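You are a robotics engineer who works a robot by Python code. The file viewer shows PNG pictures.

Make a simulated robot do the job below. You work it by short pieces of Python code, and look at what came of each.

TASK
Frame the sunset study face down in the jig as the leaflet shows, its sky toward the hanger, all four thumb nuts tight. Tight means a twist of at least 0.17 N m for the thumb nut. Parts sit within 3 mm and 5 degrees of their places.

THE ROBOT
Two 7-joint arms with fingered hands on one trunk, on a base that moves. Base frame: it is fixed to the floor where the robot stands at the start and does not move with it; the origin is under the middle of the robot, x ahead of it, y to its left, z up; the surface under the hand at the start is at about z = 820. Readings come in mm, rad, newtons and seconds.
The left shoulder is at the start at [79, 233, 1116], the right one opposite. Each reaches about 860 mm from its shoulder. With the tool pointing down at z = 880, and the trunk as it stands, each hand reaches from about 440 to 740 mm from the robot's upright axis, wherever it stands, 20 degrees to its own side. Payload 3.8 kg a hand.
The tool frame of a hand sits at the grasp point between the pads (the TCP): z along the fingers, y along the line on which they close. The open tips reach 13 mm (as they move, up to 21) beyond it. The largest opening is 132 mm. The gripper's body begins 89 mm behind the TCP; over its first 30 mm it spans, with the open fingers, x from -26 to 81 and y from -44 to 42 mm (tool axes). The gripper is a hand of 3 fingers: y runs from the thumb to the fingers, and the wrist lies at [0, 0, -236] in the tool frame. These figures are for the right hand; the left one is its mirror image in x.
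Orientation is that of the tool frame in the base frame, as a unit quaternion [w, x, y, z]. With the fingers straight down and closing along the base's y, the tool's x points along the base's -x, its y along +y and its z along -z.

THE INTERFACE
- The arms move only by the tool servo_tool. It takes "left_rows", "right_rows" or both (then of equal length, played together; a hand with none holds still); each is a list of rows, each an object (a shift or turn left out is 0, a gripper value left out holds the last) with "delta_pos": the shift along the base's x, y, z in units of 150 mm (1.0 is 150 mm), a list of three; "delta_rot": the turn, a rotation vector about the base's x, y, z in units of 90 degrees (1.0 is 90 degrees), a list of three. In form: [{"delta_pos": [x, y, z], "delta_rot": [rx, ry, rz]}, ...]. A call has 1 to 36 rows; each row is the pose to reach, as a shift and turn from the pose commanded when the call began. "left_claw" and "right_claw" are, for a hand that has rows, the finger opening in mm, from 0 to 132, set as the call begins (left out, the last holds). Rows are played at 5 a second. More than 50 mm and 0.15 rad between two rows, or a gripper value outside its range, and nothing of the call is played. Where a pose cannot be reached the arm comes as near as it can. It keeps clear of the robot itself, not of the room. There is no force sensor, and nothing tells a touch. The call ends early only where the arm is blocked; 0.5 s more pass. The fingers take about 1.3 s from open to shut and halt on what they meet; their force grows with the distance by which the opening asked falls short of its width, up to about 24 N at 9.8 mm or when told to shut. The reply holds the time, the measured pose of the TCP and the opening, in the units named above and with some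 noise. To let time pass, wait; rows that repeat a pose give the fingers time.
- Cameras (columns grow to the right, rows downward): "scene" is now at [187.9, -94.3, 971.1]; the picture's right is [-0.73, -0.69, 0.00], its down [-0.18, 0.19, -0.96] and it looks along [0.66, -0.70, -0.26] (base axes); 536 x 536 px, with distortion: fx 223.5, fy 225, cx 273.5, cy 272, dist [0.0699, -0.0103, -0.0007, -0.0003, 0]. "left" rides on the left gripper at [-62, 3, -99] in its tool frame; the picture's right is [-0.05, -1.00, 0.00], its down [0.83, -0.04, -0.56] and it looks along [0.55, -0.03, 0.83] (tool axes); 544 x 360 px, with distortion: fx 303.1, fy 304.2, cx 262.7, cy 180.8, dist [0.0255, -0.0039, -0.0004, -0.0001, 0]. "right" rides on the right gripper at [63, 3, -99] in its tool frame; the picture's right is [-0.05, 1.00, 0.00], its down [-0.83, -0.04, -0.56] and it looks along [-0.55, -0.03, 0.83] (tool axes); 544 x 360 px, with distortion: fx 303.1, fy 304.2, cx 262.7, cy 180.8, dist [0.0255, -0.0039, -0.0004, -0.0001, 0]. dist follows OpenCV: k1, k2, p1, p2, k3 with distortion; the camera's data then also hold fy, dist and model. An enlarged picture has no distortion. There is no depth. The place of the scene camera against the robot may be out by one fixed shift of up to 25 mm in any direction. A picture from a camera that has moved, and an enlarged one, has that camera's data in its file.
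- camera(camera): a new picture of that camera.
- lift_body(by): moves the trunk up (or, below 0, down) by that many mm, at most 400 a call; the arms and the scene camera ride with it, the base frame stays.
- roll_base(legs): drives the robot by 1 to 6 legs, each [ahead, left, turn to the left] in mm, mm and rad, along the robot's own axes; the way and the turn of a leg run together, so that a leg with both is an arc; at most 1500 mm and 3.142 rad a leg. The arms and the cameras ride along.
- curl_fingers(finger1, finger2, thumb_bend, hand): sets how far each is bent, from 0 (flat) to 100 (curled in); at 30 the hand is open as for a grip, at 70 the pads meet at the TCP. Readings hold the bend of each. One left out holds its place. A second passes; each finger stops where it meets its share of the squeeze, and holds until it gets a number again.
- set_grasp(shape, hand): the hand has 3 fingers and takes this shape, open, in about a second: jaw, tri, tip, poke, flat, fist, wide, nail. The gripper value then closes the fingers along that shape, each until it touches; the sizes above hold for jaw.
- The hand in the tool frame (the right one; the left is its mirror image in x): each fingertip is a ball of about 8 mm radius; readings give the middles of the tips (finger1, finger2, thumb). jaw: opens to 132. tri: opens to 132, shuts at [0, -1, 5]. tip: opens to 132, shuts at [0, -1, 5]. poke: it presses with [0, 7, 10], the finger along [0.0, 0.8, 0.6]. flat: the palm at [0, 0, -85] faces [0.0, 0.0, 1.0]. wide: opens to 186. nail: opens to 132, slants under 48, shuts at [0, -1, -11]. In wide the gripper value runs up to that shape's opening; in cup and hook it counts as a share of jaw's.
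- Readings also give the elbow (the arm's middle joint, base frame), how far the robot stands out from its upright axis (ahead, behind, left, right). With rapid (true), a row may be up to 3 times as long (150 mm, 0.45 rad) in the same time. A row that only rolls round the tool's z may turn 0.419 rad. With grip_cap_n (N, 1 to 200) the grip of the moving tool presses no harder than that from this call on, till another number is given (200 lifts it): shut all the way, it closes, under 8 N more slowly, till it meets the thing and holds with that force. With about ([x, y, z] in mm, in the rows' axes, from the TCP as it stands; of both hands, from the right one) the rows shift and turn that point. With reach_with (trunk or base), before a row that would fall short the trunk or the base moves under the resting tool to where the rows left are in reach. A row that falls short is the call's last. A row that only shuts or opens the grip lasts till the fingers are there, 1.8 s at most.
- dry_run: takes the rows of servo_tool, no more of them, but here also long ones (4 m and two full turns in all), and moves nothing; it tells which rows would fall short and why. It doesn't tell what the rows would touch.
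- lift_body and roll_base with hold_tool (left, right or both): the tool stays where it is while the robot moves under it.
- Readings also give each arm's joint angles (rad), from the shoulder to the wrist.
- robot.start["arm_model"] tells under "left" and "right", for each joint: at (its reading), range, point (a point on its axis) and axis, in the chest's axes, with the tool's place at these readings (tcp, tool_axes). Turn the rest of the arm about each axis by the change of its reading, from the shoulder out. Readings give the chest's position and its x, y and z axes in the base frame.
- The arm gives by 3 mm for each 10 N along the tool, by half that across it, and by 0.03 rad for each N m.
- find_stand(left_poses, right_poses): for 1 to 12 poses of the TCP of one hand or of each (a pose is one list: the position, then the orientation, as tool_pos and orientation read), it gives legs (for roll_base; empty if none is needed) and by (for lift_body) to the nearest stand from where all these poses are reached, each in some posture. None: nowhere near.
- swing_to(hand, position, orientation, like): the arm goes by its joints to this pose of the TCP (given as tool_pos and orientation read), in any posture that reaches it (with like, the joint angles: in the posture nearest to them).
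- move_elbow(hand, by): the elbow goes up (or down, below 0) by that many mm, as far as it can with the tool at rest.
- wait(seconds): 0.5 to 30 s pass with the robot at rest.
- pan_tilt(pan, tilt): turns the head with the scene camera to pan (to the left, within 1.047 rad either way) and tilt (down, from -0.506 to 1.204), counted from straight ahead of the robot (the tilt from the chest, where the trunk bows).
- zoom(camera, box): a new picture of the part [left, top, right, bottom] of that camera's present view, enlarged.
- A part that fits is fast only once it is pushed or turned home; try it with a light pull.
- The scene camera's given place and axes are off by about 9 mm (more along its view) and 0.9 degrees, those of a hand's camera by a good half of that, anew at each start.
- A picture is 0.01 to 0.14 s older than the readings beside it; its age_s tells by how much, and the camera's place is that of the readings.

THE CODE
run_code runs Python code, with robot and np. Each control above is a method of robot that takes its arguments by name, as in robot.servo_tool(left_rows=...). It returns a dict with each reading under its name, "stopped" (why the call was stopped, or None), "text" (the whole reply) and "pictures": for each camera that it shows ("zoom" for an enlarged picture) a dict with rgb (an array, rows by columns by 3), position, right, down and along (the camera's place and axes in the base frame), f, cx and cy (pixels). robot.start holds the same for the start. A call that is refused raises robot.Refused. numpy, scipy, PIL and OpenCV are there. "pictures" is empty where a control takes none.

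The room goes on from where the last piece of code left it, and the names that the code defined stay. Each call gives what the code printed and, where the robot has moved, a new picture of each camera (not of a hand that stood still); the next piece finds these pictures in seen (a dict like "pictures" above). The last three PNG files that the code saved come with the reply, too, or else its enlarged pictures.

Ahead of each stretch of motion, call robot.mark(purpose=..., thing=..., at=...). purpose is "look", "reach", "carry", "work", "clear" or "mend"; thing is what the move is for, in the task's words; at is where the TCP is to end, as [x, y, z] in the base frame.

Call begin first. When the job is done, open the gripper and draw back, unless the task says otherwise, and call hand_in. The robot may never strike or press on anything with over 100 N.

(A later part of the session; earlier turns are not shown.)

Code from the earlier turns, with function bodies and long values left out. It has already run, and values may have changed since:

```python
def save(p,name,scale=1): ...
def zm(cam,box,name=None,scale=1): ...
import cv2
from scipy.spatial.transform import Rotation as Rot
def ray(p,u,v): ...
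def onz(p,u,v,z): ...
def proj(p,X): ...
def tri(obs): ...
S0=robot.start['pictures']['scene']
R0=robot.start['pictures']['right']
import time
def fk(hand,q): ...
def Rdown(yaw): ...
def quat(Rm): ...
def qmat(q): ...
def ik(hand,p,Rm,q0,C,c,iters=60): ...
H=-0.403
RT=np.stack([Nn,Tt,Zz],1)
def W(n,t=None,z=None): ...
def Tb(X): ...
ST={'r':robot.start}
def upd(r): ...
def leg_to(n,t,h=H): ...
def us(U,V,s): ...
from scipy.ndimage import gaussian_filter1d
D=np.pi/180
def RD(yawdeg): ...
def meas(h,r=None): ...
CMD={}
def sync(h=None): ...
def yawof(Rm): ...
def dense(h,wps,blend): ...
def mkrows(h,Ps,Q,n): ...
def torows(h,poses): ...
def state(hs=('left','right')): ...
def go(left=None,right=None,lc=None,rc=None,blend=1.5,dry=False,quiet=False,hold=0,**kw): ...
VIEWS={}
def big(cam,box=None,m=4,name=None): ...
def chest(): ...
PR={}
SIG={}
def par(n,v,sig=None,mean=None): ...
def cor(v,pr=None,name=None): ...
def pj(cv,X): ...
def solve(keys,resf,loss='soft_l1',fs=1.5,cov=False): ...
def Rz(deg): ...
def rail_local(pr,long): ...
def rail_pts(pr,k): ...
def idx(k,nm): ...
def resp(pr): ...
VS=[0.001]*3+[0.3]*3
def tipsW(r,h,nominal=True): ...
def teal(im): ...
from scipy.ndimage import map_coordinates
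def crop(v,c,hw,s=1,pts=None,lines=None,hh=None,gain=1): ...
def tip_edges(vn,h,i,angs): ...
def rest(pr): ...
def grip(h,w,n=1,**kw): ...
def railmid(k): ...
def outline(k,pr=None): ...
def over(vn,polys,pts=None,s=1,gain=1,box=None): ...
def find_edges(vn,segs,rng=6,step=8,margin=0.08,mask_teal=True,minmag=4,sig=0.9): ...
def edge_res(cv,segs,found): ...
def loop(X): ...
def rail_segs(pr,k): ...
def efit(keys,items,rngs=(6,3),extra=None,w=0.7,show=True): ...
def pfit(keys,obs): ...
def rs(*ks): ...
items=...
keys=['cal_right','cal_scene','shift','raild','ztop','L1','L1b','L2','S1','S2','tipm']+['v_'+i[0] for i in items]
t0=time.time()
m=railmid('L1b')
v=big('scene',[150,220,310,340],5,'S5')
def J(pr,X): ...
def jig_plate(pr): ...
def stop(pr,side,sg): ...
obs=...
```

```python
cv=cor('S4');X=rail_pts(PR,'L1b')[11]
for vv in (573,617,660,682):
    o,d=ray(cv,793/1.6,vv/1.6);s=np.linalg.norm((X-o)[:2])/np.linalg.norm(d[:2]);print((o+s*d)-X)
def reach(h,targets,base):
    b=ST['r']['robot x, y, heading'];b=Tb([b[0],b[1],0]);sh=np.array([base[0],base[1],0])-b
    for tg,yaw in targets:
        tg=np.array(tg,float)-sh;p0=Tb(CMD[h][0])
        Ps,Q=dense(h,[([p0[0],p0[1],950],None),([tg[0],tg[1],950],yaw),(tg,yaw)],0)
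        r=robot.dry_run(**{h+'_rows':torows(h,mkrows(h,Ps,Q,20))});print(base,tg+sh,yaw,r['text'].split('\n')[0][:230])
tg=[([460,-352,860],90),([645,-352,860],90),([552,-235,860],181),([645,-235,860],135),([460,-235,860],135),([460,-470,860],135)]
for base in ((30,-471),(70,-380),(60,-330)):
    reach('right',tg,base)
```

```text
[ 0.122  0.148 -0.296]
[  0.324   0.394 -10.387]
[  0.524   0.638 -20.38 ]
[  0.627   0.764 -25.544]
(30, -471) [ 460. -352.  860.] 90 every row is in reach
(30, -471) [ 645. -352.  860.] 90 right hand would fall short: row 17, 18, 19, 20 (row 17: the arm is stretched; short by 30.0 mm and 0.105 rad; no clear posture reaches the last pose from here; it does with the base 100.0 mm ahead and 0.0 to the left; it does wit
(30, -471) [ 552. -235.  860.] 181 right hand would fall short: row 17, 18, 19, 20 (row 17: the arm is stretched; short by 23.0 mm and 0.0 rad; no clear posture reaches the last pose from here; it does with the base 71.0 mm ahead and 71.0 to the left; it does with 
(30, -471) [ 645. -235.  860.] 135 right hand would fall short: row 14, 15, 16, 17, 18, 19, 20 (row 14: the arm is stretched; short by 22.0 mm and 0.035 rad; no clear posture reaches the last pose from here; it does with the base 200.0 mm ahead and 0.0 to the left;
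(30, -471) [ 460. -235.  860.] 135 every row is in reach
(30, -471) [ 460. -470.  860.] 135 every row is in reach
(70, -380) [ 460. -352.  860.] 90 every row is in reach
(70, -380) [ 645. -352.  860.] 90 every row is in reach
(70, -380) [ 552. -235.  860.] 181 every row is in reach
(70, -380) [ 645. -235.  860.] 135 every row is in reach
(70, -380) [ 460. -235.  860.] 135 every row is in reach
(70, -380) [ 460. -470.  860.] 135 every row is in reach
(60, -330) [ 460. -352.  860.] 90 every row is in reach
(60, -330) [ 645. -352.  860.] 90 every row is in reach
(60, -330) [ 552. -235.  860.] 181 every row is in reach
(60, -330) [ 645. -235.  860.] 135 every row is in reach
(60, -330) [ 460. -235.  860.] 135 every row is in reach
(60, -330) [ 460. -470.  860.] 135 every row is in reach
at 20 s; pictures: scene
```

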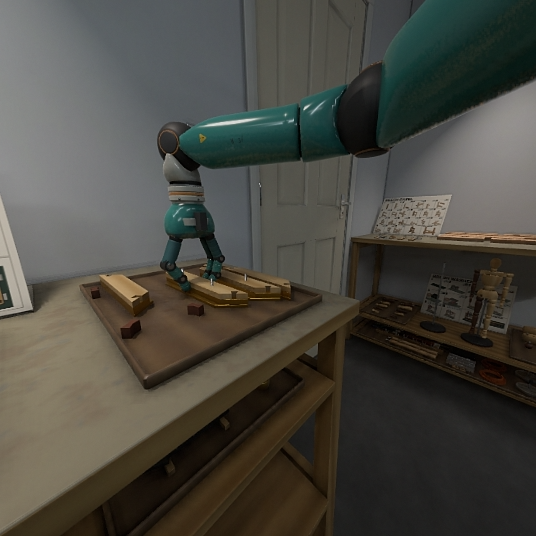

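```python
cv=cor('R1')
for k,uv in dict(K1=(787,497),K2=(1020,497),K3=(945,832),K4=(388,903)).items(): print(k,onz(cv,*uv,842))
tg=[([460,-352,860],90),([645,-235,860],135),([460,-235,860],135),([460,-470,860],135),([609,-840,846],0),([570,-884,846],90),([700,-670,846],100),([775,-895,840],90),([750,-640,840],90)]
for base in ((110,-420),(130,-440),(150,-470)):
    reach('right',tg,base)
```

```text
K1 [ 536.897 -723.587  842.   ]
K2 [ 540.943 -638.055  842.   ]
K3 [ 738.963 -637.033  842.   ]
K4 [ 781.071 -896.923  842.   ]
(110, -420) [ 460. -352.  860.] 90 every row is in reach
(110, -420) [ 645. -235.  860.] 135 every row is in reach
(110, -420) [ 460. -235.  860.] 135 every row is in reach
(110, -420) [ 460. -470.  860.] 135 every row is in reach
(110, -420) [ 609. -840.  846.] 0 right hand would fall short: row 13, 14, 15, 16, 17, 18, 19, 20 (row 13: joint 7 at its end (1 is at the shoulder); short by 9.0 mm and 0.192 rad; another posture of the arm reaches the last pose; with reach_with the robot looks f
(110, -420) [ 570. -884.  846.] 90 every row is in reach
(110, -420) [ 700. -670.  846.] 100 every row is in reach
(110, -420) [ 775. -895.  840.] 90 right hand would fall short: row 16, 17, 18, 19, 20 (row 16: joint 4 at its end (1 is at the shoulder); short by 8.0 mm and 0.052 rad; the last pose is in reach with the trunk moved by -50.0 mm; with reach_with the robot looks for
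(110, -420) [ 750. -640.  840.] 90 every row is in reach
(130, -440) [ 460. -352.  860.] 90 every row is in reach
(130, -440) [ 645. -235.  860.] 135 every row is in reach
(130, -440) [ 460. -235.  860.] 135 every row is in reach
(130, -440) [ 460. -470.  860.] 135 every row is in reach
(130, -440) [ 609. -840.  846.] 0 right hand would fall short: row 13, 14, 15, 16, 17, 18, 19, 20 (row 13: joint 7 at its end (1 is at the shoulder); short by 6.0 mm and 0.14 rad; another posture of the arm reaches the last pose; with reach_with the robot looks fo
(130, -440) [ 570. -884.  846.] 90 every row is in reach
(130, -440) [ 700. -670.  846.] 100 every row is in reach
(130, -440) [ 775. -895.  840.] 90 every row is in reach
(130, -440) [ 750. -640.  840.] 90 every row is in reach
(150, -470) [ 460. -352.  860.] 90 every row is in reach
(150, -470) [ 645. -235.  860.] 135 right hand would fall short: row 18, 20 (row 18: the arm is stretched; short by 9.0 mm and 0.017 rad; the last pose is in reach with the trunk moved by -50.0 mm; with reach_with the robot looks for a place from which the rows are 
(150, -470) [ 460. -235.  860.] 135 every row is in reach
(150, -470) [ 460. -470.  860.] 135 every row is in reach
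(150, -470) [ 609. -840.  846.] 0 right hand would fall short: row 13, 14, 15, 16, 17, 18, 19, 20 (row 13: joint 7 at its end (1 is at the shoulder); short by 1.0 mm and 0.052 rad; another posture of the arm reaches the last pose; with reach_with the robot looks f
(150, -470) [ 570. -884.  846.] 90 every row is in reach
(150, -470) [ 700. -670.  846.] 100 every row is in reach
(150, -470) [ 775. -895.  840.] 90 every row is in reach
(150, -470) [ 750. -640.  840.] 90 every row is in reach
at 20 s; pictures: scene
```

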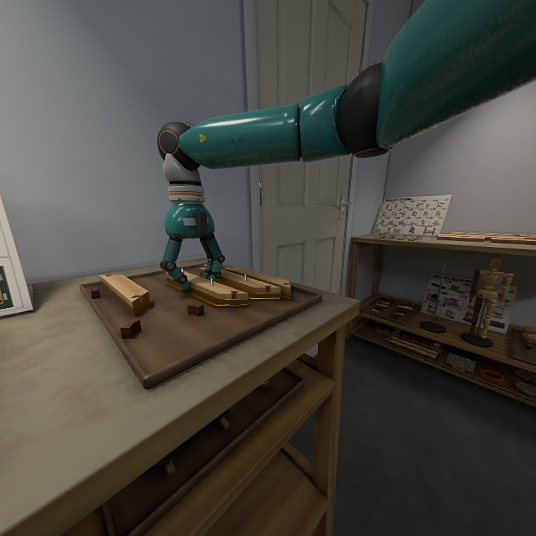

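```python
YAW={'left':90.,'right':182.3}
_dense=dense
def expand(h,wps):
    out=[];y0=YAW[h];p0=Tb(CMD[h][0])
    for w in wps:
        p=np.array(w[0],float);v=w[2] if len(w)>2 else 40
        if w[1] is not None and np.isscalar(w[1]) and y0 is not None:
            k=int(abs(w[1]-y0)//120)+1
            for i in range(1,k+1): out.append((p0+(p-p0)*i/k,y0+(w[1]-y0)*i/k,v))
        else: out.append((p,w[1],v))
        if w[1] is not None: y0=w[1] if np.isscalar(w[1]) else None
        p0=p
    return out,y0
def dense(h,wps,blend): return _dense(h,expand(h,wps)[0],blend)
_go=go
def go(left=None,right=None,dry=False,**kw):
    ys={h:expand(h,w)[1] for h,w in (('left',left),('right',right)) if w is not None}
    r=_go(left=left,right=right,dry=dry,**kw)
    if not dry: YAW.update(ys)
    return r
robot.mark(purpose='carry',thing='first long rail to the near side of the jig',at=list(W(460,-352,861)))
go(right=[([629,-776,915],182.3,22),([520,-520,925],120),([462,-352,915],90),([462,-352,884],90,20)],blend=2)
r=upd(robot.pan_tilt(pan=0.35,tilt=0.4))
```

```text
right pos [ 463.581 -352.753  884.6  ] yaw 89.99 z-axis [  -0.1    0.3 -100. ] err [ 1.581 -0.753  0.6  ] [ 0.159  0.032 -0.007] grip 28.9 jaw 
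   tips [[11.7, 22.5, 4.6], [-12.2, 22.3, 5.0], [0.1, -21.4, 2.8]] q [2.005, 0.351, -1.29, 1.478, -1.555, 1.578, 1.555] elbow [ 430. -652. 1117.]
t 24.5 base [  30.413 -470.897] head 0.004 chest z 1101.7 stopped None
at 26 s; pictures: scene, right
```

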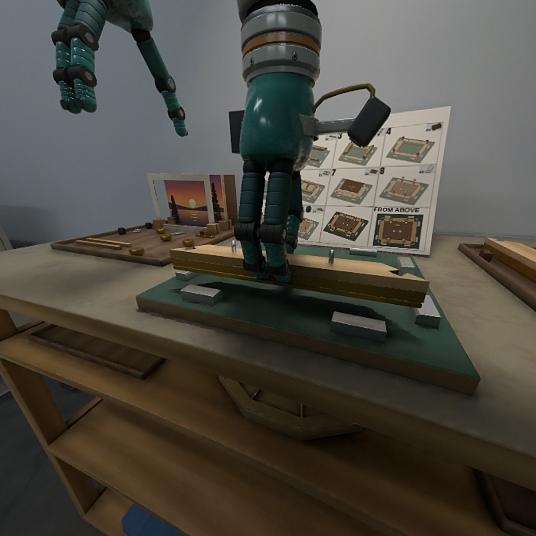

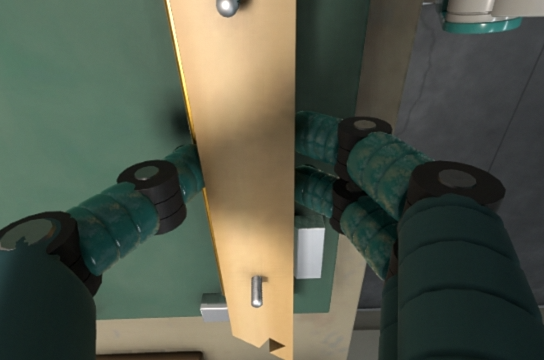

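```python
def snap(name,cam,box=None,m=4):
    v=big(cam,box,m,name);par('v_'+name,np.zeros(6),VS);return v
VS=[0.0012]*3+[0.6]*3
snap('S6','scene',[120,220,500,410],4);snap('R6','right',[100,0,400,360],3);snap('L6','left',[120,80,430,340],4)
def rail_pts(pr,k):
    q=pr[k]
    if len(q)==6: return rail_local(pr,k[0]=='L')@(Rot.from_rotvec([q[4]*D,q[5]*D,0]).as_matrix()@Rz(q[2])).T+[q[0],q[1],q[3]]
    return rail_local(pr,k[0]=='L')@Rz(q[2]).T+[q[0],q[1],q[3] if len(q)>3 else pr['ztop'][0]]
par('Lh',[445.5,-352,-90,888.5,0,0],[20,20,5,10,2,2])
def stoplines(pr):
    out=[]
    for s in ('near','far','left','right'):
        for g in (-1,1):
            X=stop(pr,s,g);out.append(X[[0,1,3,2,0]])
    return out+[np.vstack([jig_plate(pr),jig_plate(pr)[:1]])]
save(over('S6',[outline('Lh')]+stoplines(PR),gain=1.3),'a.png')
save(over('R6',[outline('Lh')]+stoplines(PR)),'b.png')
save(over('L6',[outline('Lh')]+stoplines(PR)),'c.png')
```

```text
at 26 s; pictures: a.png, b.png, c.png
```

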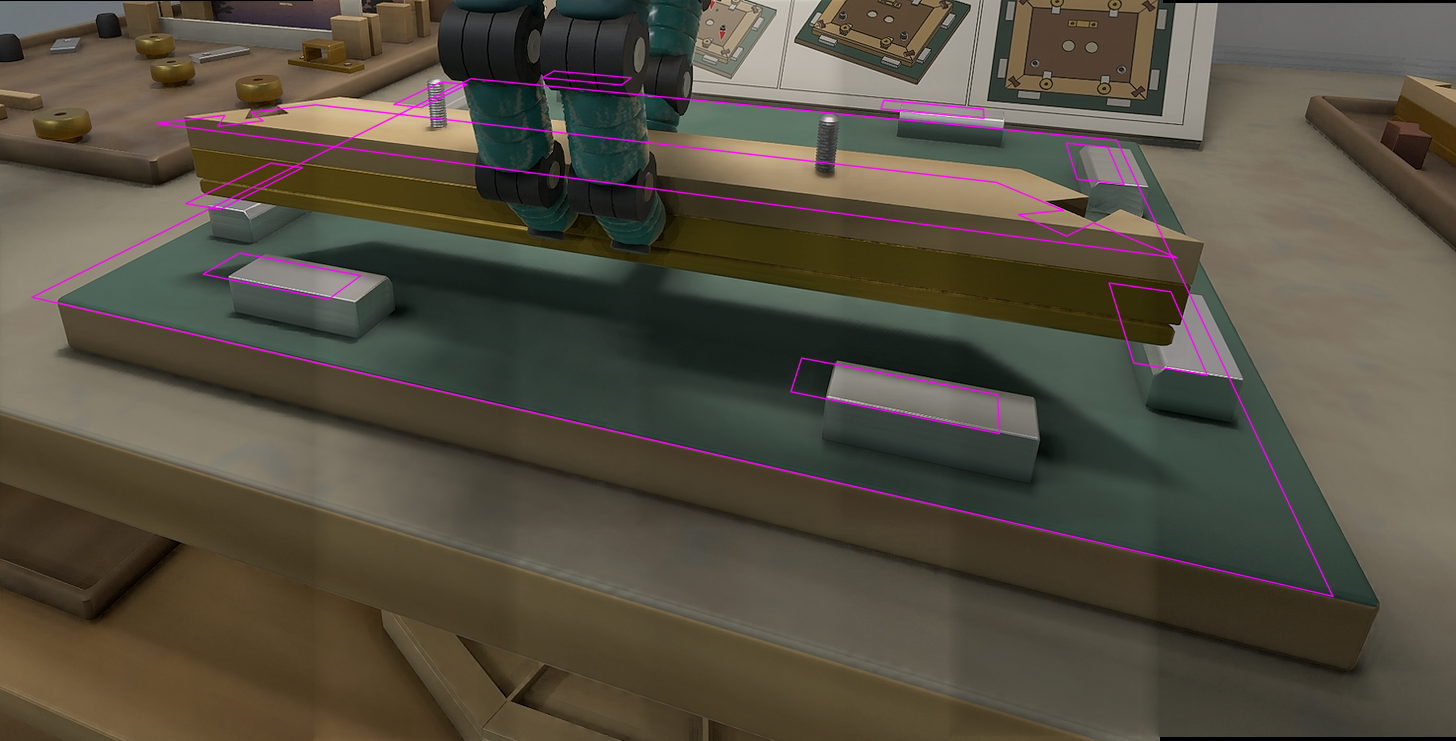

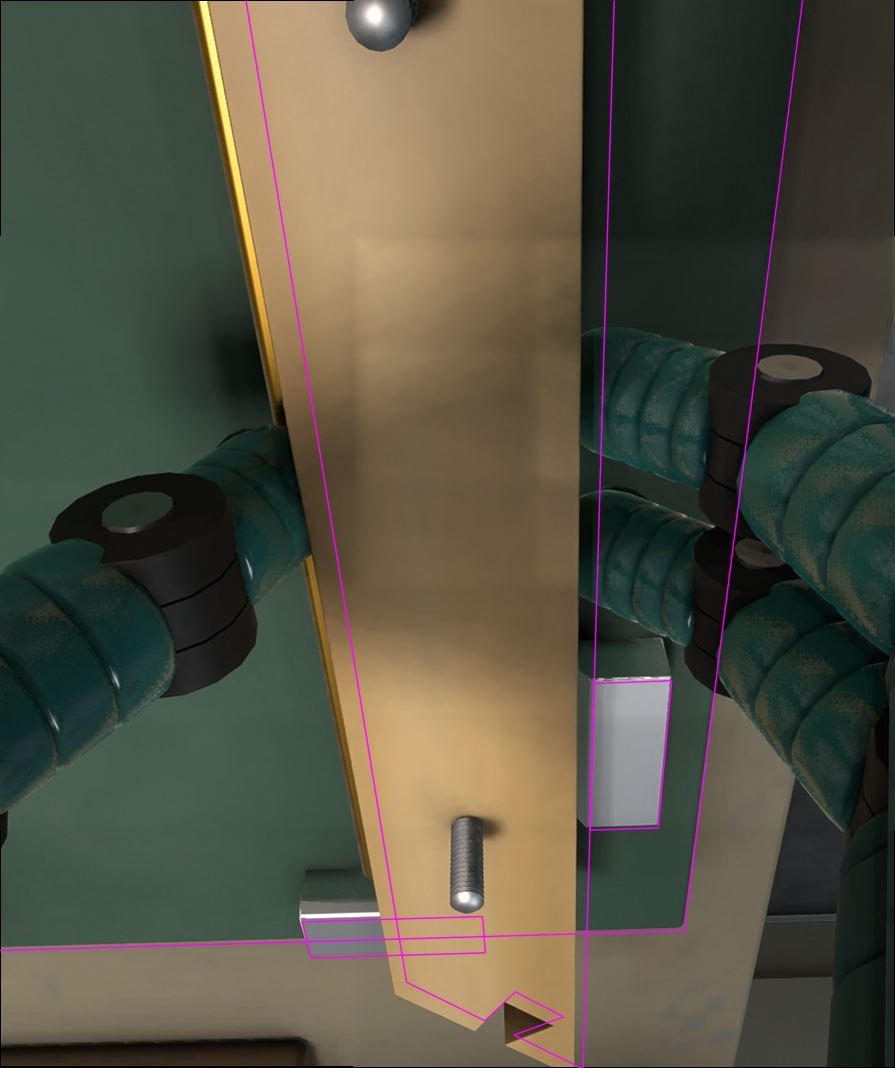

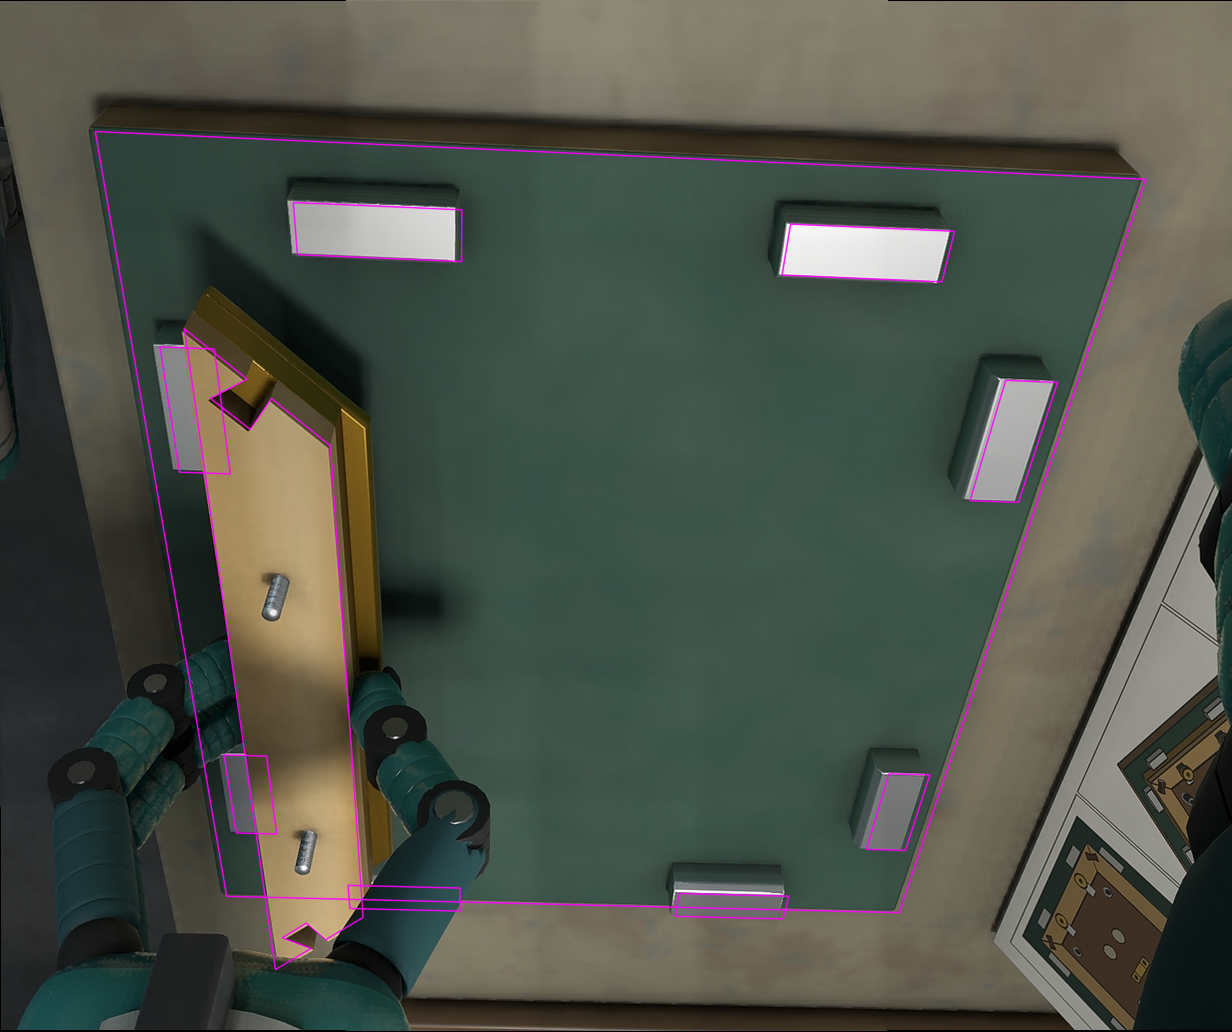

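```python
VS=[0.0015]*3+[0.8]*3
for k in list(PR):
    if k.startswith('v_'): SIG[k]=(np.zeros(6),np.array(VS))
obs6=[('S6',lambda pr:jig_plate(pr)[[0,3,2]],[(58,301),(1378,605),(1133,141)]),
('S6',lambda pr:np.vstack([stop(pr,'near',-1)[:2],stop(pr,'near',1)[:2]]),[(1039,439),(824,397),(356,301),(229,279)]),
('S6',lambda pr:rail_pts(pr,'Lh')[[11,0,5]],[(185,117),(1202,242),(1022,169)]),
('R6',lambda pr:rail_pts(pr,'Lh')[[6,7,9,12,13]],[(395,994),(474,1030),(552,1025),(378,15),(467,897)]),
('R6',lambda pr:stop(pr,'near',1)[:2],[(670,678),(657,826)]),
('L6',lambda pr:rail_pts(pr,'Lh')[[11,6,0]],[(183,330),(331,446),(276,968)]),
('L6',jig_plate,[(91,128),(1141,178),(897,912),(221,893)])]
def obsres(obs): return lambda pr:np.concatenate([(pj(cor(vn,pr),fn(pr))-np.array(px)).ravel() for vn,fn,px in obs])*0.7
allv=['R1','R2','R3','R4','S1','S2','S3','S4','L2','R0z','S0','S6','R6','L6']
keys=['cal_right','cal_left','cal_scene','shift','jig','jigd','Lh','ztop','tipm','L1','L2','S1','S2']+['v_'+n for n in allv if n not in('R4','S4')]
solve(keys,lambda pr:np.r_[obsres(obs+obs6)(pr),resp(pr),rest(pr)],loss=None)
def jig_segs(sides=('near','far','left','right'),plate=True):
    def f(pr):
        out=loop(jig_plate(pr)) if plate else []
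        for s in sides:
            for g in (-1,1):
                X=stop(pr,s,g);out+=[(X[0],X[1]),(X[0],X[2]),(X[1],X[3])]
        return out
    return f
items6=[('L2',jig_segs()),('L6',jig_segs()),('S6',jig_segs(('near','right'))),('R6',jig_segs(('near',))),('L6',rs('Lh')),('S6',rs('Lh')),('R6',rs('Lh')),
 ('L2',lambda pr:[tuple(stop(pr,s,g)[4:6]) for s in ('near','far','right') for g in (-1,1)])]
F=efit(keys,items6,rngs=(4,2.5),extra=lambda pr:np.r_[obsres(obs[3:])(pr),resp(pr),rest(pr)])
for n in ('L2','L6','S6','R6'):print(n,PR['v_'+n])
save(over('S6',[outline('Lh')]+stoplines(PR),gain=1.3),'a.png')
```

```text
L2 376 med|r| 0.27; L6 341 med|r| 0.26; S6 228 med|r| 0.22; R6 67 med|r| 0.24; L6 138 med|r| 0.03; S6 134 med|r| 0.03; R6 108 med|r| 0.05; L2 59 med|r| 1.12; 
cal_right [0.006 0.006 0.001 3.622 2.236 2.226] +- [0.001 0.002 0.002 0.625 0.886 1.178]
cal_left [ 0.001  0.005  0.002  3.976  1.229 -0.374] +- [0.001 0.002 0.002 1.024 1.144 1.373]
cal_scene [ 0.003 -0.015  0.002  1.402 -7.124  5.02 ] +- [0.001 0.003 0.001 1.59  5.913 2.37 ]
shift [-6.594 -4.156  8.433] +- [1.187 1.374 6.267]
jig [ 553.353 -353.813  837.591   -0.216] +- [0.785 0.748 1.434 0.155]
jigd [140.1   164.871  85.089  65.243  21.874 110.013 134.846  17.566  12.477   2.   ] +- [0.124 0.12  0.061 0.072 0.03  0.135 0.139 0.101 0.058 1.   ]
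Lh [ 448.163 -352.178  -89.757  889.397   -0.062   -0.846] +- [0.775 0.729 0.156 1.432 0.025 0.149]
ztop [850.22] +- [1.339]
tipm [7.682 0.541 0.397] +- [0.229 0.327 1.313]
L1 [ 582.399 -792.675    2.141] +- [0.271 0.229 0.16 ]
L2 [ 608.33  -856.915   -0.148] +- [0.327 0.25  0.16 ]
S1 [ 701.642 -654.464  180.48 ] +- [0.493 0.403 0.171]
S2 [ 569.016 -867.439  179.765] +- [0.364 0.31  0.178]
L2 [ 0.001 -0.     0.001 -0.388  0.082 -0.238]
L6 [-0.001  0.001 -0.001  0.547 -0.033  0.223]
S6 [ 0.     0.    -0.001 -0.079 -0.028  0.002]
R6 [ 0.     0.001 -0.     0.154 -0.315  0.314]
at 26 s; pictures: a.png
```

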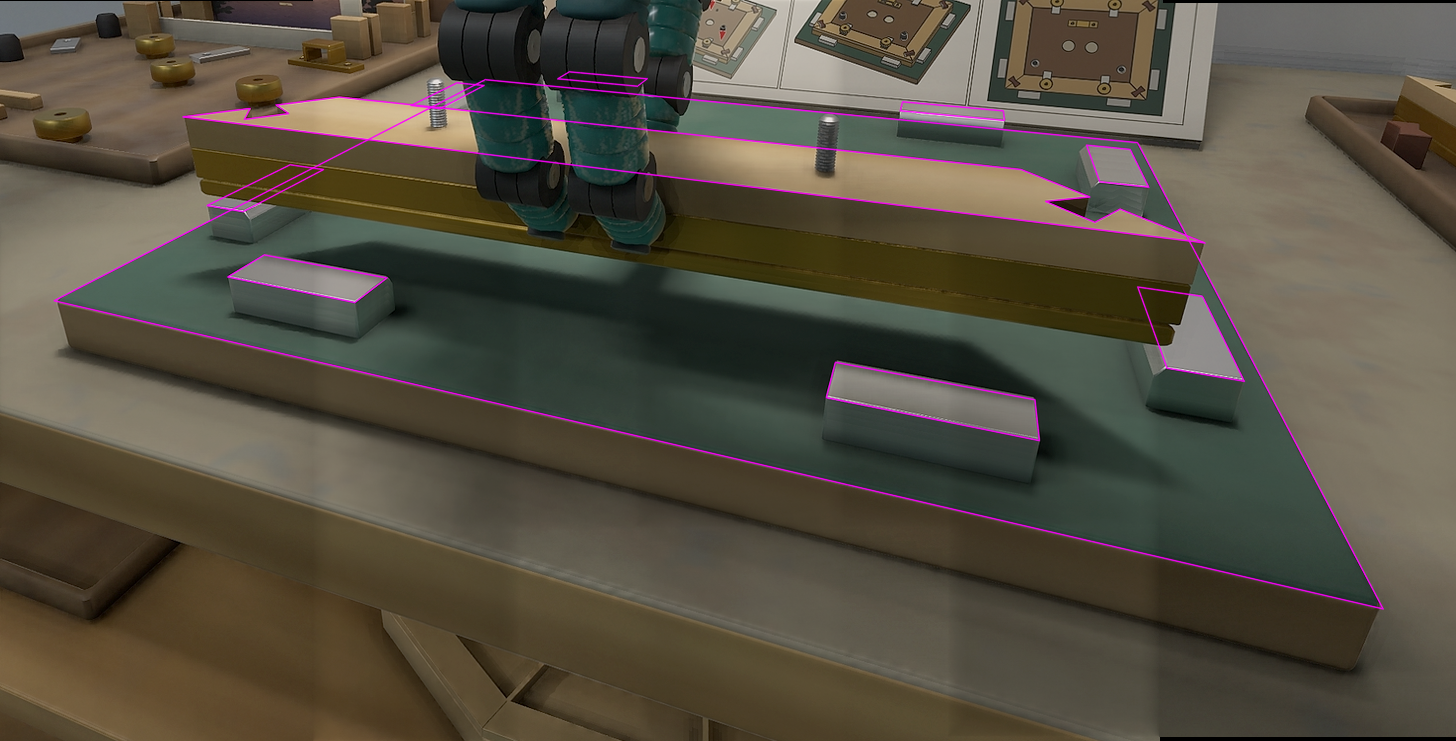

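```python
def pose6(q): return np.array([q[0],q[1],q[3]]),Rot.from_rotvec([q[4]*D,q[5]*D,0]).as_matrix()@Rz(q[2])
def handfor(h,now,goal):
    """hand pose (table pos, world R) that takes the held part from pose now to pose goal"""
    dR=goal[1]@now[1].T;p=Tb(CMD[h][0])
    return goal[0]+dR@(p-now[0]),RT@dR@RT.T@CMD[h][1]
RH=25.3
def railgoal(side,inset=0.4,dz=0):
    a={'near':-90,'far':90,'left':180,'right':0}[side];half=109.7 if side in('near','far') else 134.7
    return J(PR,Rz(a)@[0,-(half-inset),RH+dz]),Rz(a+PR['jig'][3])
now=pose6(PR['Lh'])
p1,R1_=handfor('right',now,railgoal('near',2,14));p2,_=handfor('right',now,railgoal('near',2,1));p3,_=handfor('right',now,railgoal('near',0,0))
print(p1,p3,Tb(CMD['right'][0]))
y=YAW['right']
go(right=[(p1,R1_,12),(p2,R1_,8),(p3,R1_,2)],blend=0.8);YAW['right']=y
def refit_rail(k,init,views,w=None):
    par(k,init,[5,5,2,3,1,1])
    it=[(vn,rs(k)) for vn in views]+[(vn,jig_segs(s)) for vn,s in views.items()]
    efit([k]+['v_'+vn for vn in views],it,rngs=(10,5,2.5))
snap('S7','scene',[120,220,500,410],3);snap('L7','left',[120,80,430,340],3)
g=railgoal('near',0.3)[0]
refit_rail('Ln',[g[0],g[1],-90.2,g[2],0,0],{'S7':('near','right'),'L7':('near','far','left','right')})
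print(railgoal('near',0)[0])
save(over('L7',[outline('Ln')]+stoplines(PR)),'a.png')
```

```text
[ 459.411 -353.332  871.291] [ 457.411 -353.325  857.291] [ 462. -352.  884.]
right pos [ 457.892 -354.199  858.   ] yaw 89.58 z-axis [  -1.3   -0.1 -100. ] err [ 0.482 -0.875  0.709] [-0.132 -0.114  0.04 ] grip 28.9 jaw 
   tips [[11.7, 20.4, 4.3], [-12.6, 20.6, 5.1], [0.1, -21.4, 2.8]] q [1.965, 0.34, -1.316, 1.482, -1.578, 1.55, 1.567] elbow [ 433. -650. 1100.]
t 27.6 base [  30.413 -470.897] head 0.004 chest z 1101.8 stopped None
S7 134 med|r| 0.01; L7 108 med|r| 0.02; S7 219 med|r| 0.05; L7 328 med|r| 0.24; 
Ln [ 443.712 -353.508  -90.197  864.288    0.011   -0.009] +- [0.103 0.11  0.058 0.104 0.041 0.226]
[ 443.653 -353.399  862.891]
at 28 s; pictures: scene, right, a.png
```

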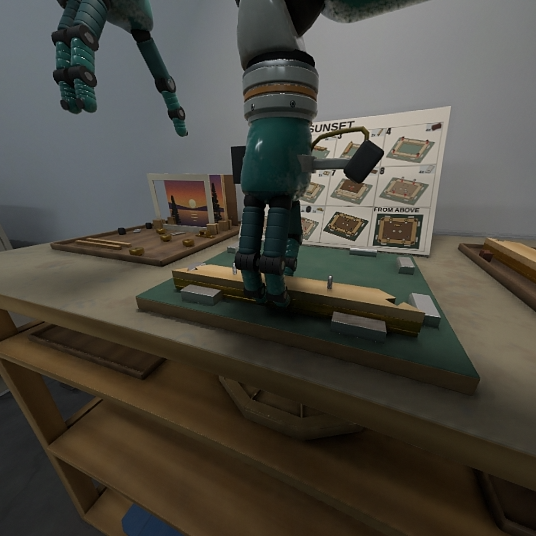

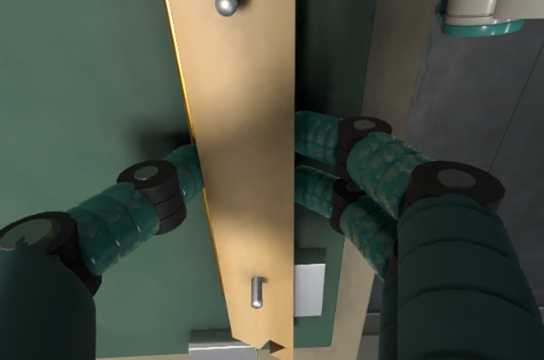

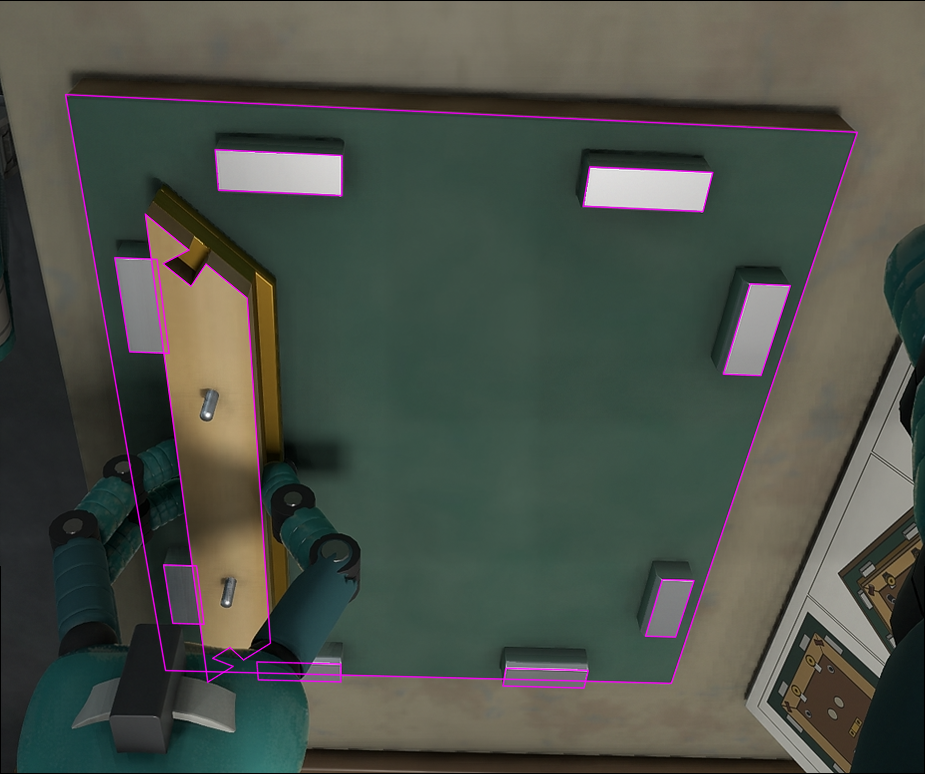

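```python
RH=26.5
def roll(n,t,h=H,**kw):
    b0=np.array(ST['r']['robot x, y, heading']);r=upd(robot.roll_base(legs=[leg_to(n,t,h)],**kw));b1=np.array(r['robot x, y, heading'])
    dR=Rz((b1[2]-b0[2])/D)
    for k in CMD:
        if kw.get('hold_tool') in (k,'both'): continue
        CMD[k]=(dR@(CMD[k][0]-[b0[0],b0[1],0])+[b1[0],b1[1],0],dR@CMD[k][1])
        if YAW[k] is not None: YAW[k]+=(b1[2]-b0[2])/D
    state();return r
def here(h): return Tb(CMD[h][0])
robot.mark(purpose='clear',thing='first long rail',at=list(W(458,-353,935)))
grip('right',46)
p=here('right')
go(right=[(p+[0,0,30],None,20),(p+[0,-30,78],100)])
robot.mark(purpose='reach',thing='second long rail',at=list(W(609,-831,861)))
roll(135,-435)
m=railmid('L2');print(m)
go(left=[([530,-130,1040],90)],right=[([m[0],-760,935],170),([m[0],-831,915],180),([m[0],-831,885],180,20)],rc=42,blend=2)
snap('R8','right',None,3)
efit(['L2','S2','v_R8'],[('R8',rs('L2','S2'))],rngs=(8,3))
save(over('R8',[outline('L2'),outline('S2')],s=0.6),'a.png')
```

```text
right pos [ 456.212 -353.829  857.1  ] yaw 89.58 z-axis [  -1.7   -0.3 -100. ] err [-1.198 -0.504 -0.191] [-0.259  0.108  0.041] grip 45.5 jaw 
   tips [[11.7, 30.4, 5.7], [-11.5, 29.7, 5.3], [-0.6, -32.3, 5.1]] q [1.963, 0.34, -1.318, 1.484, -1.578, 1.55, 1.569] elbow [ 433. -650. 1100.]
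t 28.9 base [  30.413 -470.897] head 0.004 chest z 1101.7 stopped None
right pos [ 457.679 -383.533  936.5  ] yaw 100.18 z-axis [   0.    0. -100.] err [ 0.268 -0.208  1.209] [-0.     0.     0.177] grip 46.0 jaw 
   tips [[12.3, 31.3, 4.8], [-11.9, 30.5, 4.5], [-0.6, -32.3, 5.1]] q [2.053, 0.459, -1.222, 1.587, -1.478, 1.655, 1.405] elbow [ 430. -678. 1145.]
t 30.4 base [  30.413 -470.897] head 0.004 chest z 1101.7 stopped None
left pos [ 609.668 -105.122 1040.1  ] yaw 89.68 z-axis [   0.4    0.2 -100. ] err [ 3.239 -0.437  0.1  ] [ 0.128 -0.222 -0.21 ] grip 131.8 jaw 
   tips [[-12.0, 74.1, 4.9], [11.4, 74.7, 5.4], [0.2, -75.3, 3.7]] q [2.049, 1.508, -1.271, 1.651, -1.276, 1.782, 0.639] elbow [ 362.   50. 1209.]
right pos [ 537.075 -358.38   934.6  ] yaw 99.77 z-axis [  -0.1   -0.2 -100. ] err [ 3.742 -0.517 -0.691] [-0.101  0.055 -0.12 ] grip 46.0 jaw 
   tips [[12.3, 31.3, 4.8], [-11.9, 30.5, 4.5], [-0.6, -32.3, 5.1]] q [2.051, 0.459, -1.222, 1.585, -1.478, 1.655, 1.405] elbow [ 507. -655. 1143.]
t 35.1 base [ 106.161 -444.582] head 0.002 chest z 1101.8 stopped stopped in leg 1: the robot was blocked (the scanner: something stands in the base's way); the commanded pose is now the measured one
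[ 608.373 -840.442    0.   ]
left pos [ 533.265 -130.412 1040.4  ] yaw 89.58 z-axis [   0.4    0.2 -100. ] err [ 3.265 -0.412  0.4  ] [ 0.128 -0.222 -0.42 ] grip 131.8 jaw 
   tips [[-12.0, 74.1, 4.9], [11.4, 74.7, 5.4], [0.2, -75.3, 3.7]] q [2.037, 1.649, -1.218, 1.979, -1.183, 1.749, 0.836] elbow [ 323.   68. 1214.]
right pos [ 611.895 -829.913  883.1  ] yaw 179.89 z-axis [  -0.2   -0.2 -100. ] err [ 3.522  1.087 -1.9  ] [-0.135  0.089 -0.114] grip 42.4 jaw 
   tips [[11.5, 28.7, 5.0], [-11.8, 29.1, 4.2], [-0.5, -30.8, 4.1]] q [1.487, 1.52, -1.051, 1.703, -1.482, 1.518, -1.014] elbow [ 344. -963. 1134.]
t 38.6 base [ 106.161 -444.582] head 0.002 chest z 1104.7 stopped None
R8 239 med|r| 0.08; 
L2 [ 609.633 -856.043   -0.132] +- [0.821 0.826 0.091]
S2 [ 569.827 -866.462  179.742] +- [0.811 0.836 0.091]
at 39 s; pictures: scene, right, a.png
```

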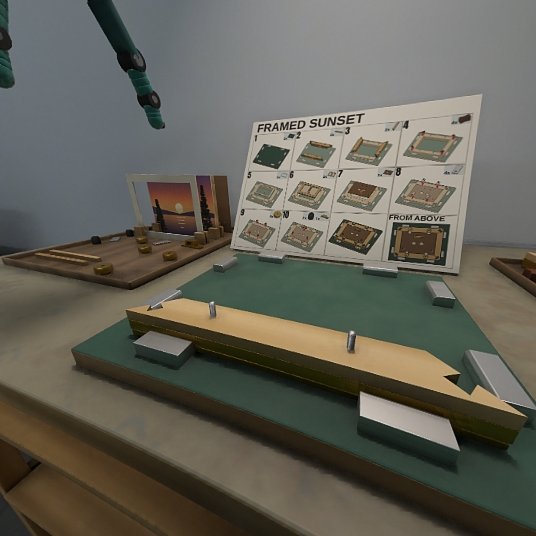

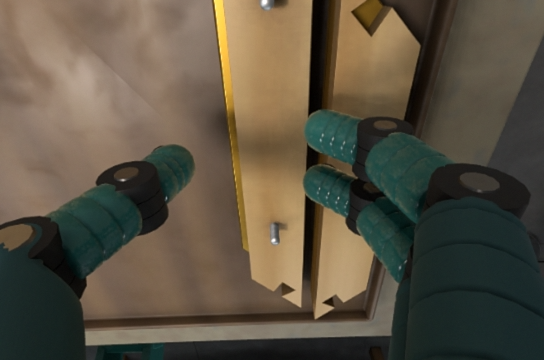

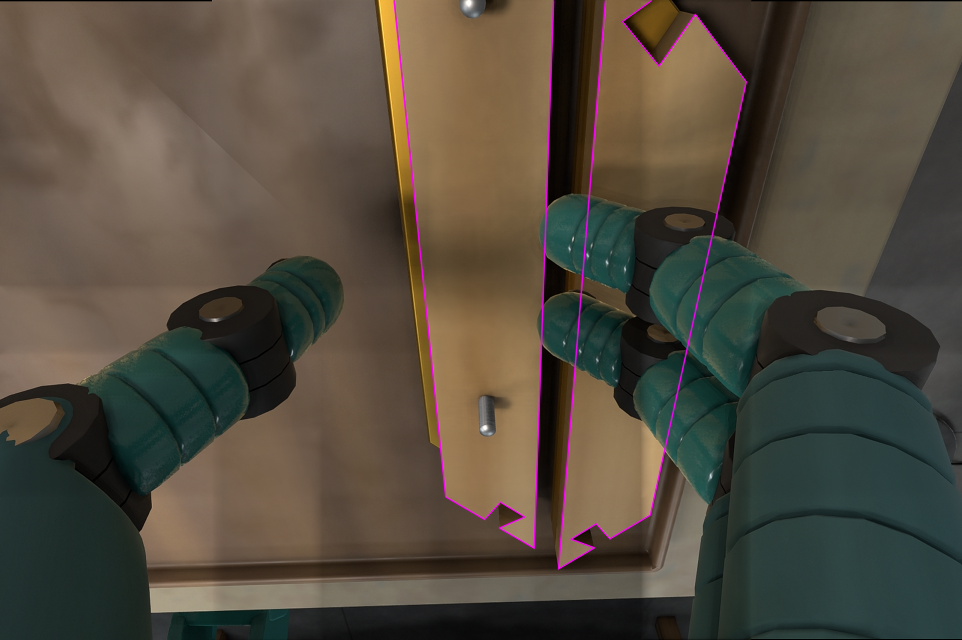

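```python
def truepose(vn):
    """TCP pose (table coords) that the fitted view implies"""
    v=VIEWS[vn];h=v['cam'];p,Rm=meas(h,v['r']);p=Tb(p);Rm=RT.T@Rm
    pr=dict(PR);pr['v_'+vn]=np.zeros(6);a=cor(vn,pr);b=cor(vn)
    dR=b['R']@a['R'].T
    return b['position']+dR@(p-a['position']),dR@Rm
def resync(vn,rot=False):
    h=VIEWS[vn]['cam'];p,Rm=truepose(vn);print('resync',h,p-here(h),Rot.from_matrix(Rm@(RT.T@CMD[h][1]).T).as_rotvec()/D)
    CMD[h]=(W(p),RT@Rm if rot else CMD[h][1])
print(truepose('R8')[0],Tb(ST['r']['right_tool_pos']))
resync('R8')
CMD['left']=(CMD['left'][0]+W(3.3,-.4,0),CMD['left'][1])
e=PR['L2'][1];n0=PR['L2'][0]
t1=e-3.5+29.0
robot.mark(purpose='work',thing='second long rail, drawn clear of its neighbour',at=list(W(n0,t1+19,860)))
go(right=[([n0,t1,868],179.9,10),([n0,t1,860.7],179.9,5),([n0,t1+19,860],179.9,4)],blend=0.6)
snap('R9','right',None,2)
save(VIEWS['R9'],'a.png')
```

```text
[ 611.904 -829.861  881.557] [ 611.895 -829.913  883.1  ]
resync right [ 3.532  1.139 -3.443] [-0.105  0.084 -0.114]
right pos [ 610.378 -812.84   864.6  ] yaw 179.89 z-axis [  -0.1   -0.4 -100. ] err [ 0.744 -1.297  4.6  ] [-0.248  0.067 -0.014] grip 43.0 jaw 
   tips [[11.5, 28.7, 5.0], [-11.8, 29.1, 4.2], [-0.5, -30.8, 4.1]] q [1.531, 1.511, -1.124, 1.751, -1.491, 1.47, -0.955] elbow [ 352. -959. 1131.]
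t 40.8 base [ 106.122 -444.49 ] head 0.002 chest z 1099.9 stopped None
at 41 s; pictures: scene, right, a.png
```

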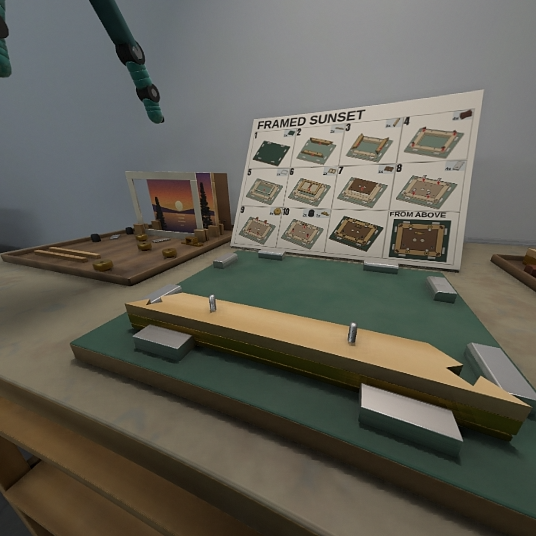

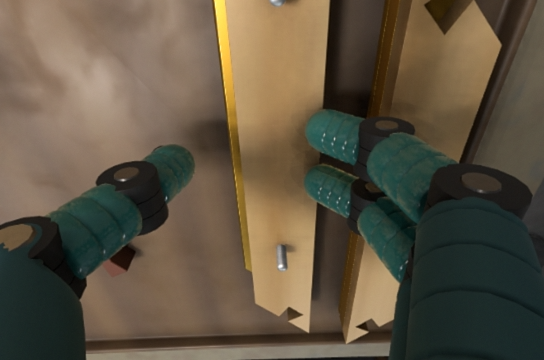

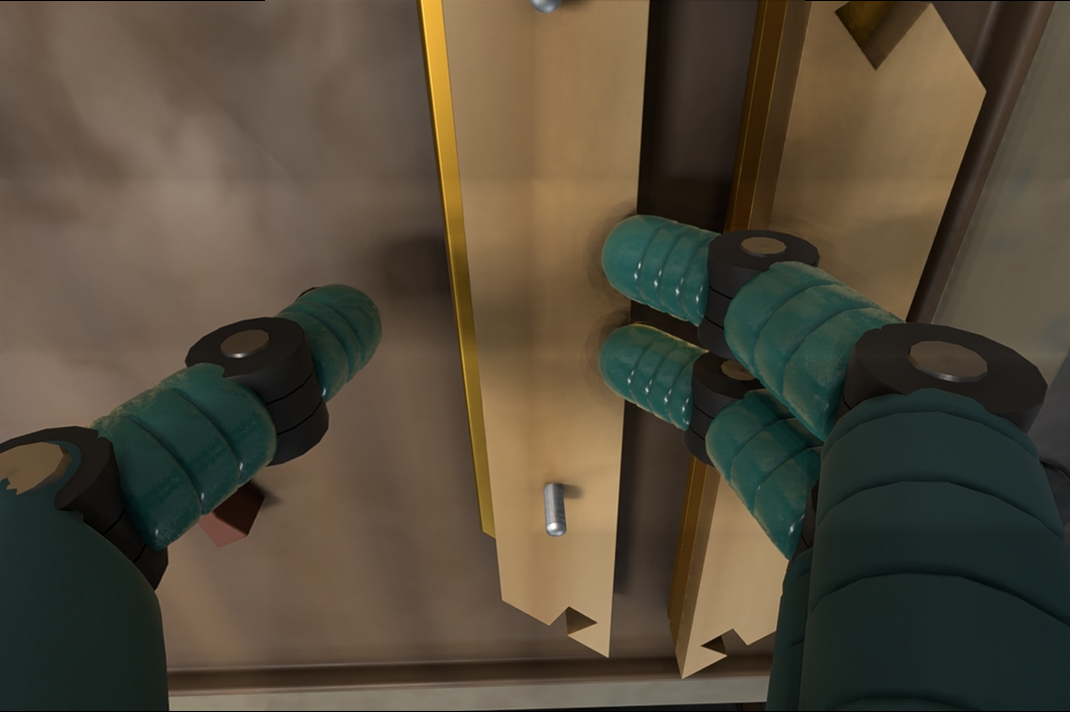

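```python
par('L2b',PR['L2']+[0,17,0],[10,10,3])
efit(['L2b','v_R9'],[('R9',rs('L2b','S2'))],rngs=(12,6,2.5))
print(truepose('R9')[0],here('right'))
print('gap',PR['L2b'][1]-PR['S2'][1])
```

```text
R9 188 med|r| 0.20; 
L2b [ 609.777 -838.596    1.077] +- [0.217 0.146 0.081]
[ 610.602 -812.379  863.046] [ 609.633 -811.543  860.   ]
gap 27.865835343392177
at 41 s; pictures: none, as the robot has not moved
```

```python
m=railmid('L2b');tt=PR['L2b'][1]-9.5+29.0+0.6
robot.mark(purpose='reach',thing='second long rail',at=list(W(m[0],tt,845.5)))
p=here('right')
go(right=[(p+[0,0,6],181,6),([m[0]-.7,tt,865],181,6),([m[0]-.7,tt,845.3],181,8)],blend=0.6)
r=grip('right',0)
assert 26<r['right_grip_width']<33
robot.mark(purpose='carry',thing='second long rail to the far side of the jig',at=list(W(647,-354,857)))
p=here('right')
go(right=[(p+[0,0,72],181,22),([575,-570,925],235),([642,-354,915],269.8),([642,-354,884],269.8,20)],blend=2)
snap('S10','scene',[150,200,500,380],4);snap('R10','right',[100,0,400,360],3);snap('L10','left',[120,80,430,340],3)
save(over('L10',[outline('Ln')]+stoplines(PR)),'a.png');save(over('S10',[outline('Ln')]+stoplines(PR),gain=1.3),'b.png')
```

```text
right pos [ 609.389 -821.741  849.4  ] yaw -179.28 z-axis [  -0.4   -0.3 -100. ] err [ 0.622 -3.245  4.1  ] [-0.16   0.2   -0.282] grip 42.4 jaw 
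   tips [[11.5, 28.7, 5.0], [-11.8, 29.1, 4.2], [-0.5, -30.8, 4.1]] q [1.496, 1.51, -1.127, 1.737, -1.504, 1.438, -0.99] elbow [ 348. -961. 1125.]
t 42.2 base [ 106.161 -444.582] head 0.002 chest z 1100.0 stopped None
right pos [ 609.363 -821.426  849.3  ] yaw -179.28 z-axis [  -0.4   -0.3 -100. ] err [ 0.596 -2.93   4.   ] [-0.16   0.2   -0.282] grip 29.1 jaw 
   tips [[11.5, 22.1, 5.1], [-11.8, 22.2, 4.7], [0.2, -22.0, 3.1]] q [1.496, 1.51, -1.127, 1.737, -1.504, 1.438, -0.99] elbow [ 348. -961. 1125.]
t 43.5 base [ 106.161 -444.582] head 0.002 chest z 1100.0 stopped None
right pos [ 641.59  -354.153  887.1  ] yaw -90.48 z-axis [  -0.1   -0.2 -100. ] err [-0.41  -0.153  3.1  ] [-0.095  0.063 -0.283] grip 28.4 jaw 
   tips [[11.5, 22.1, 5.1], [-11.8, 22.2, 4.7], [0.2, -22.0, 3.1]] q [1.976, 0.323, -1.216, 1.103, -1.623, 1.635, -1.939] elbow [ 507. -618. 1107.]
t 48.0 base [ 106.161 -444.582] head 0.002 chest z 1100.8 stopped None
at 48 s; pictures: scene, right, a.png, b.png
```

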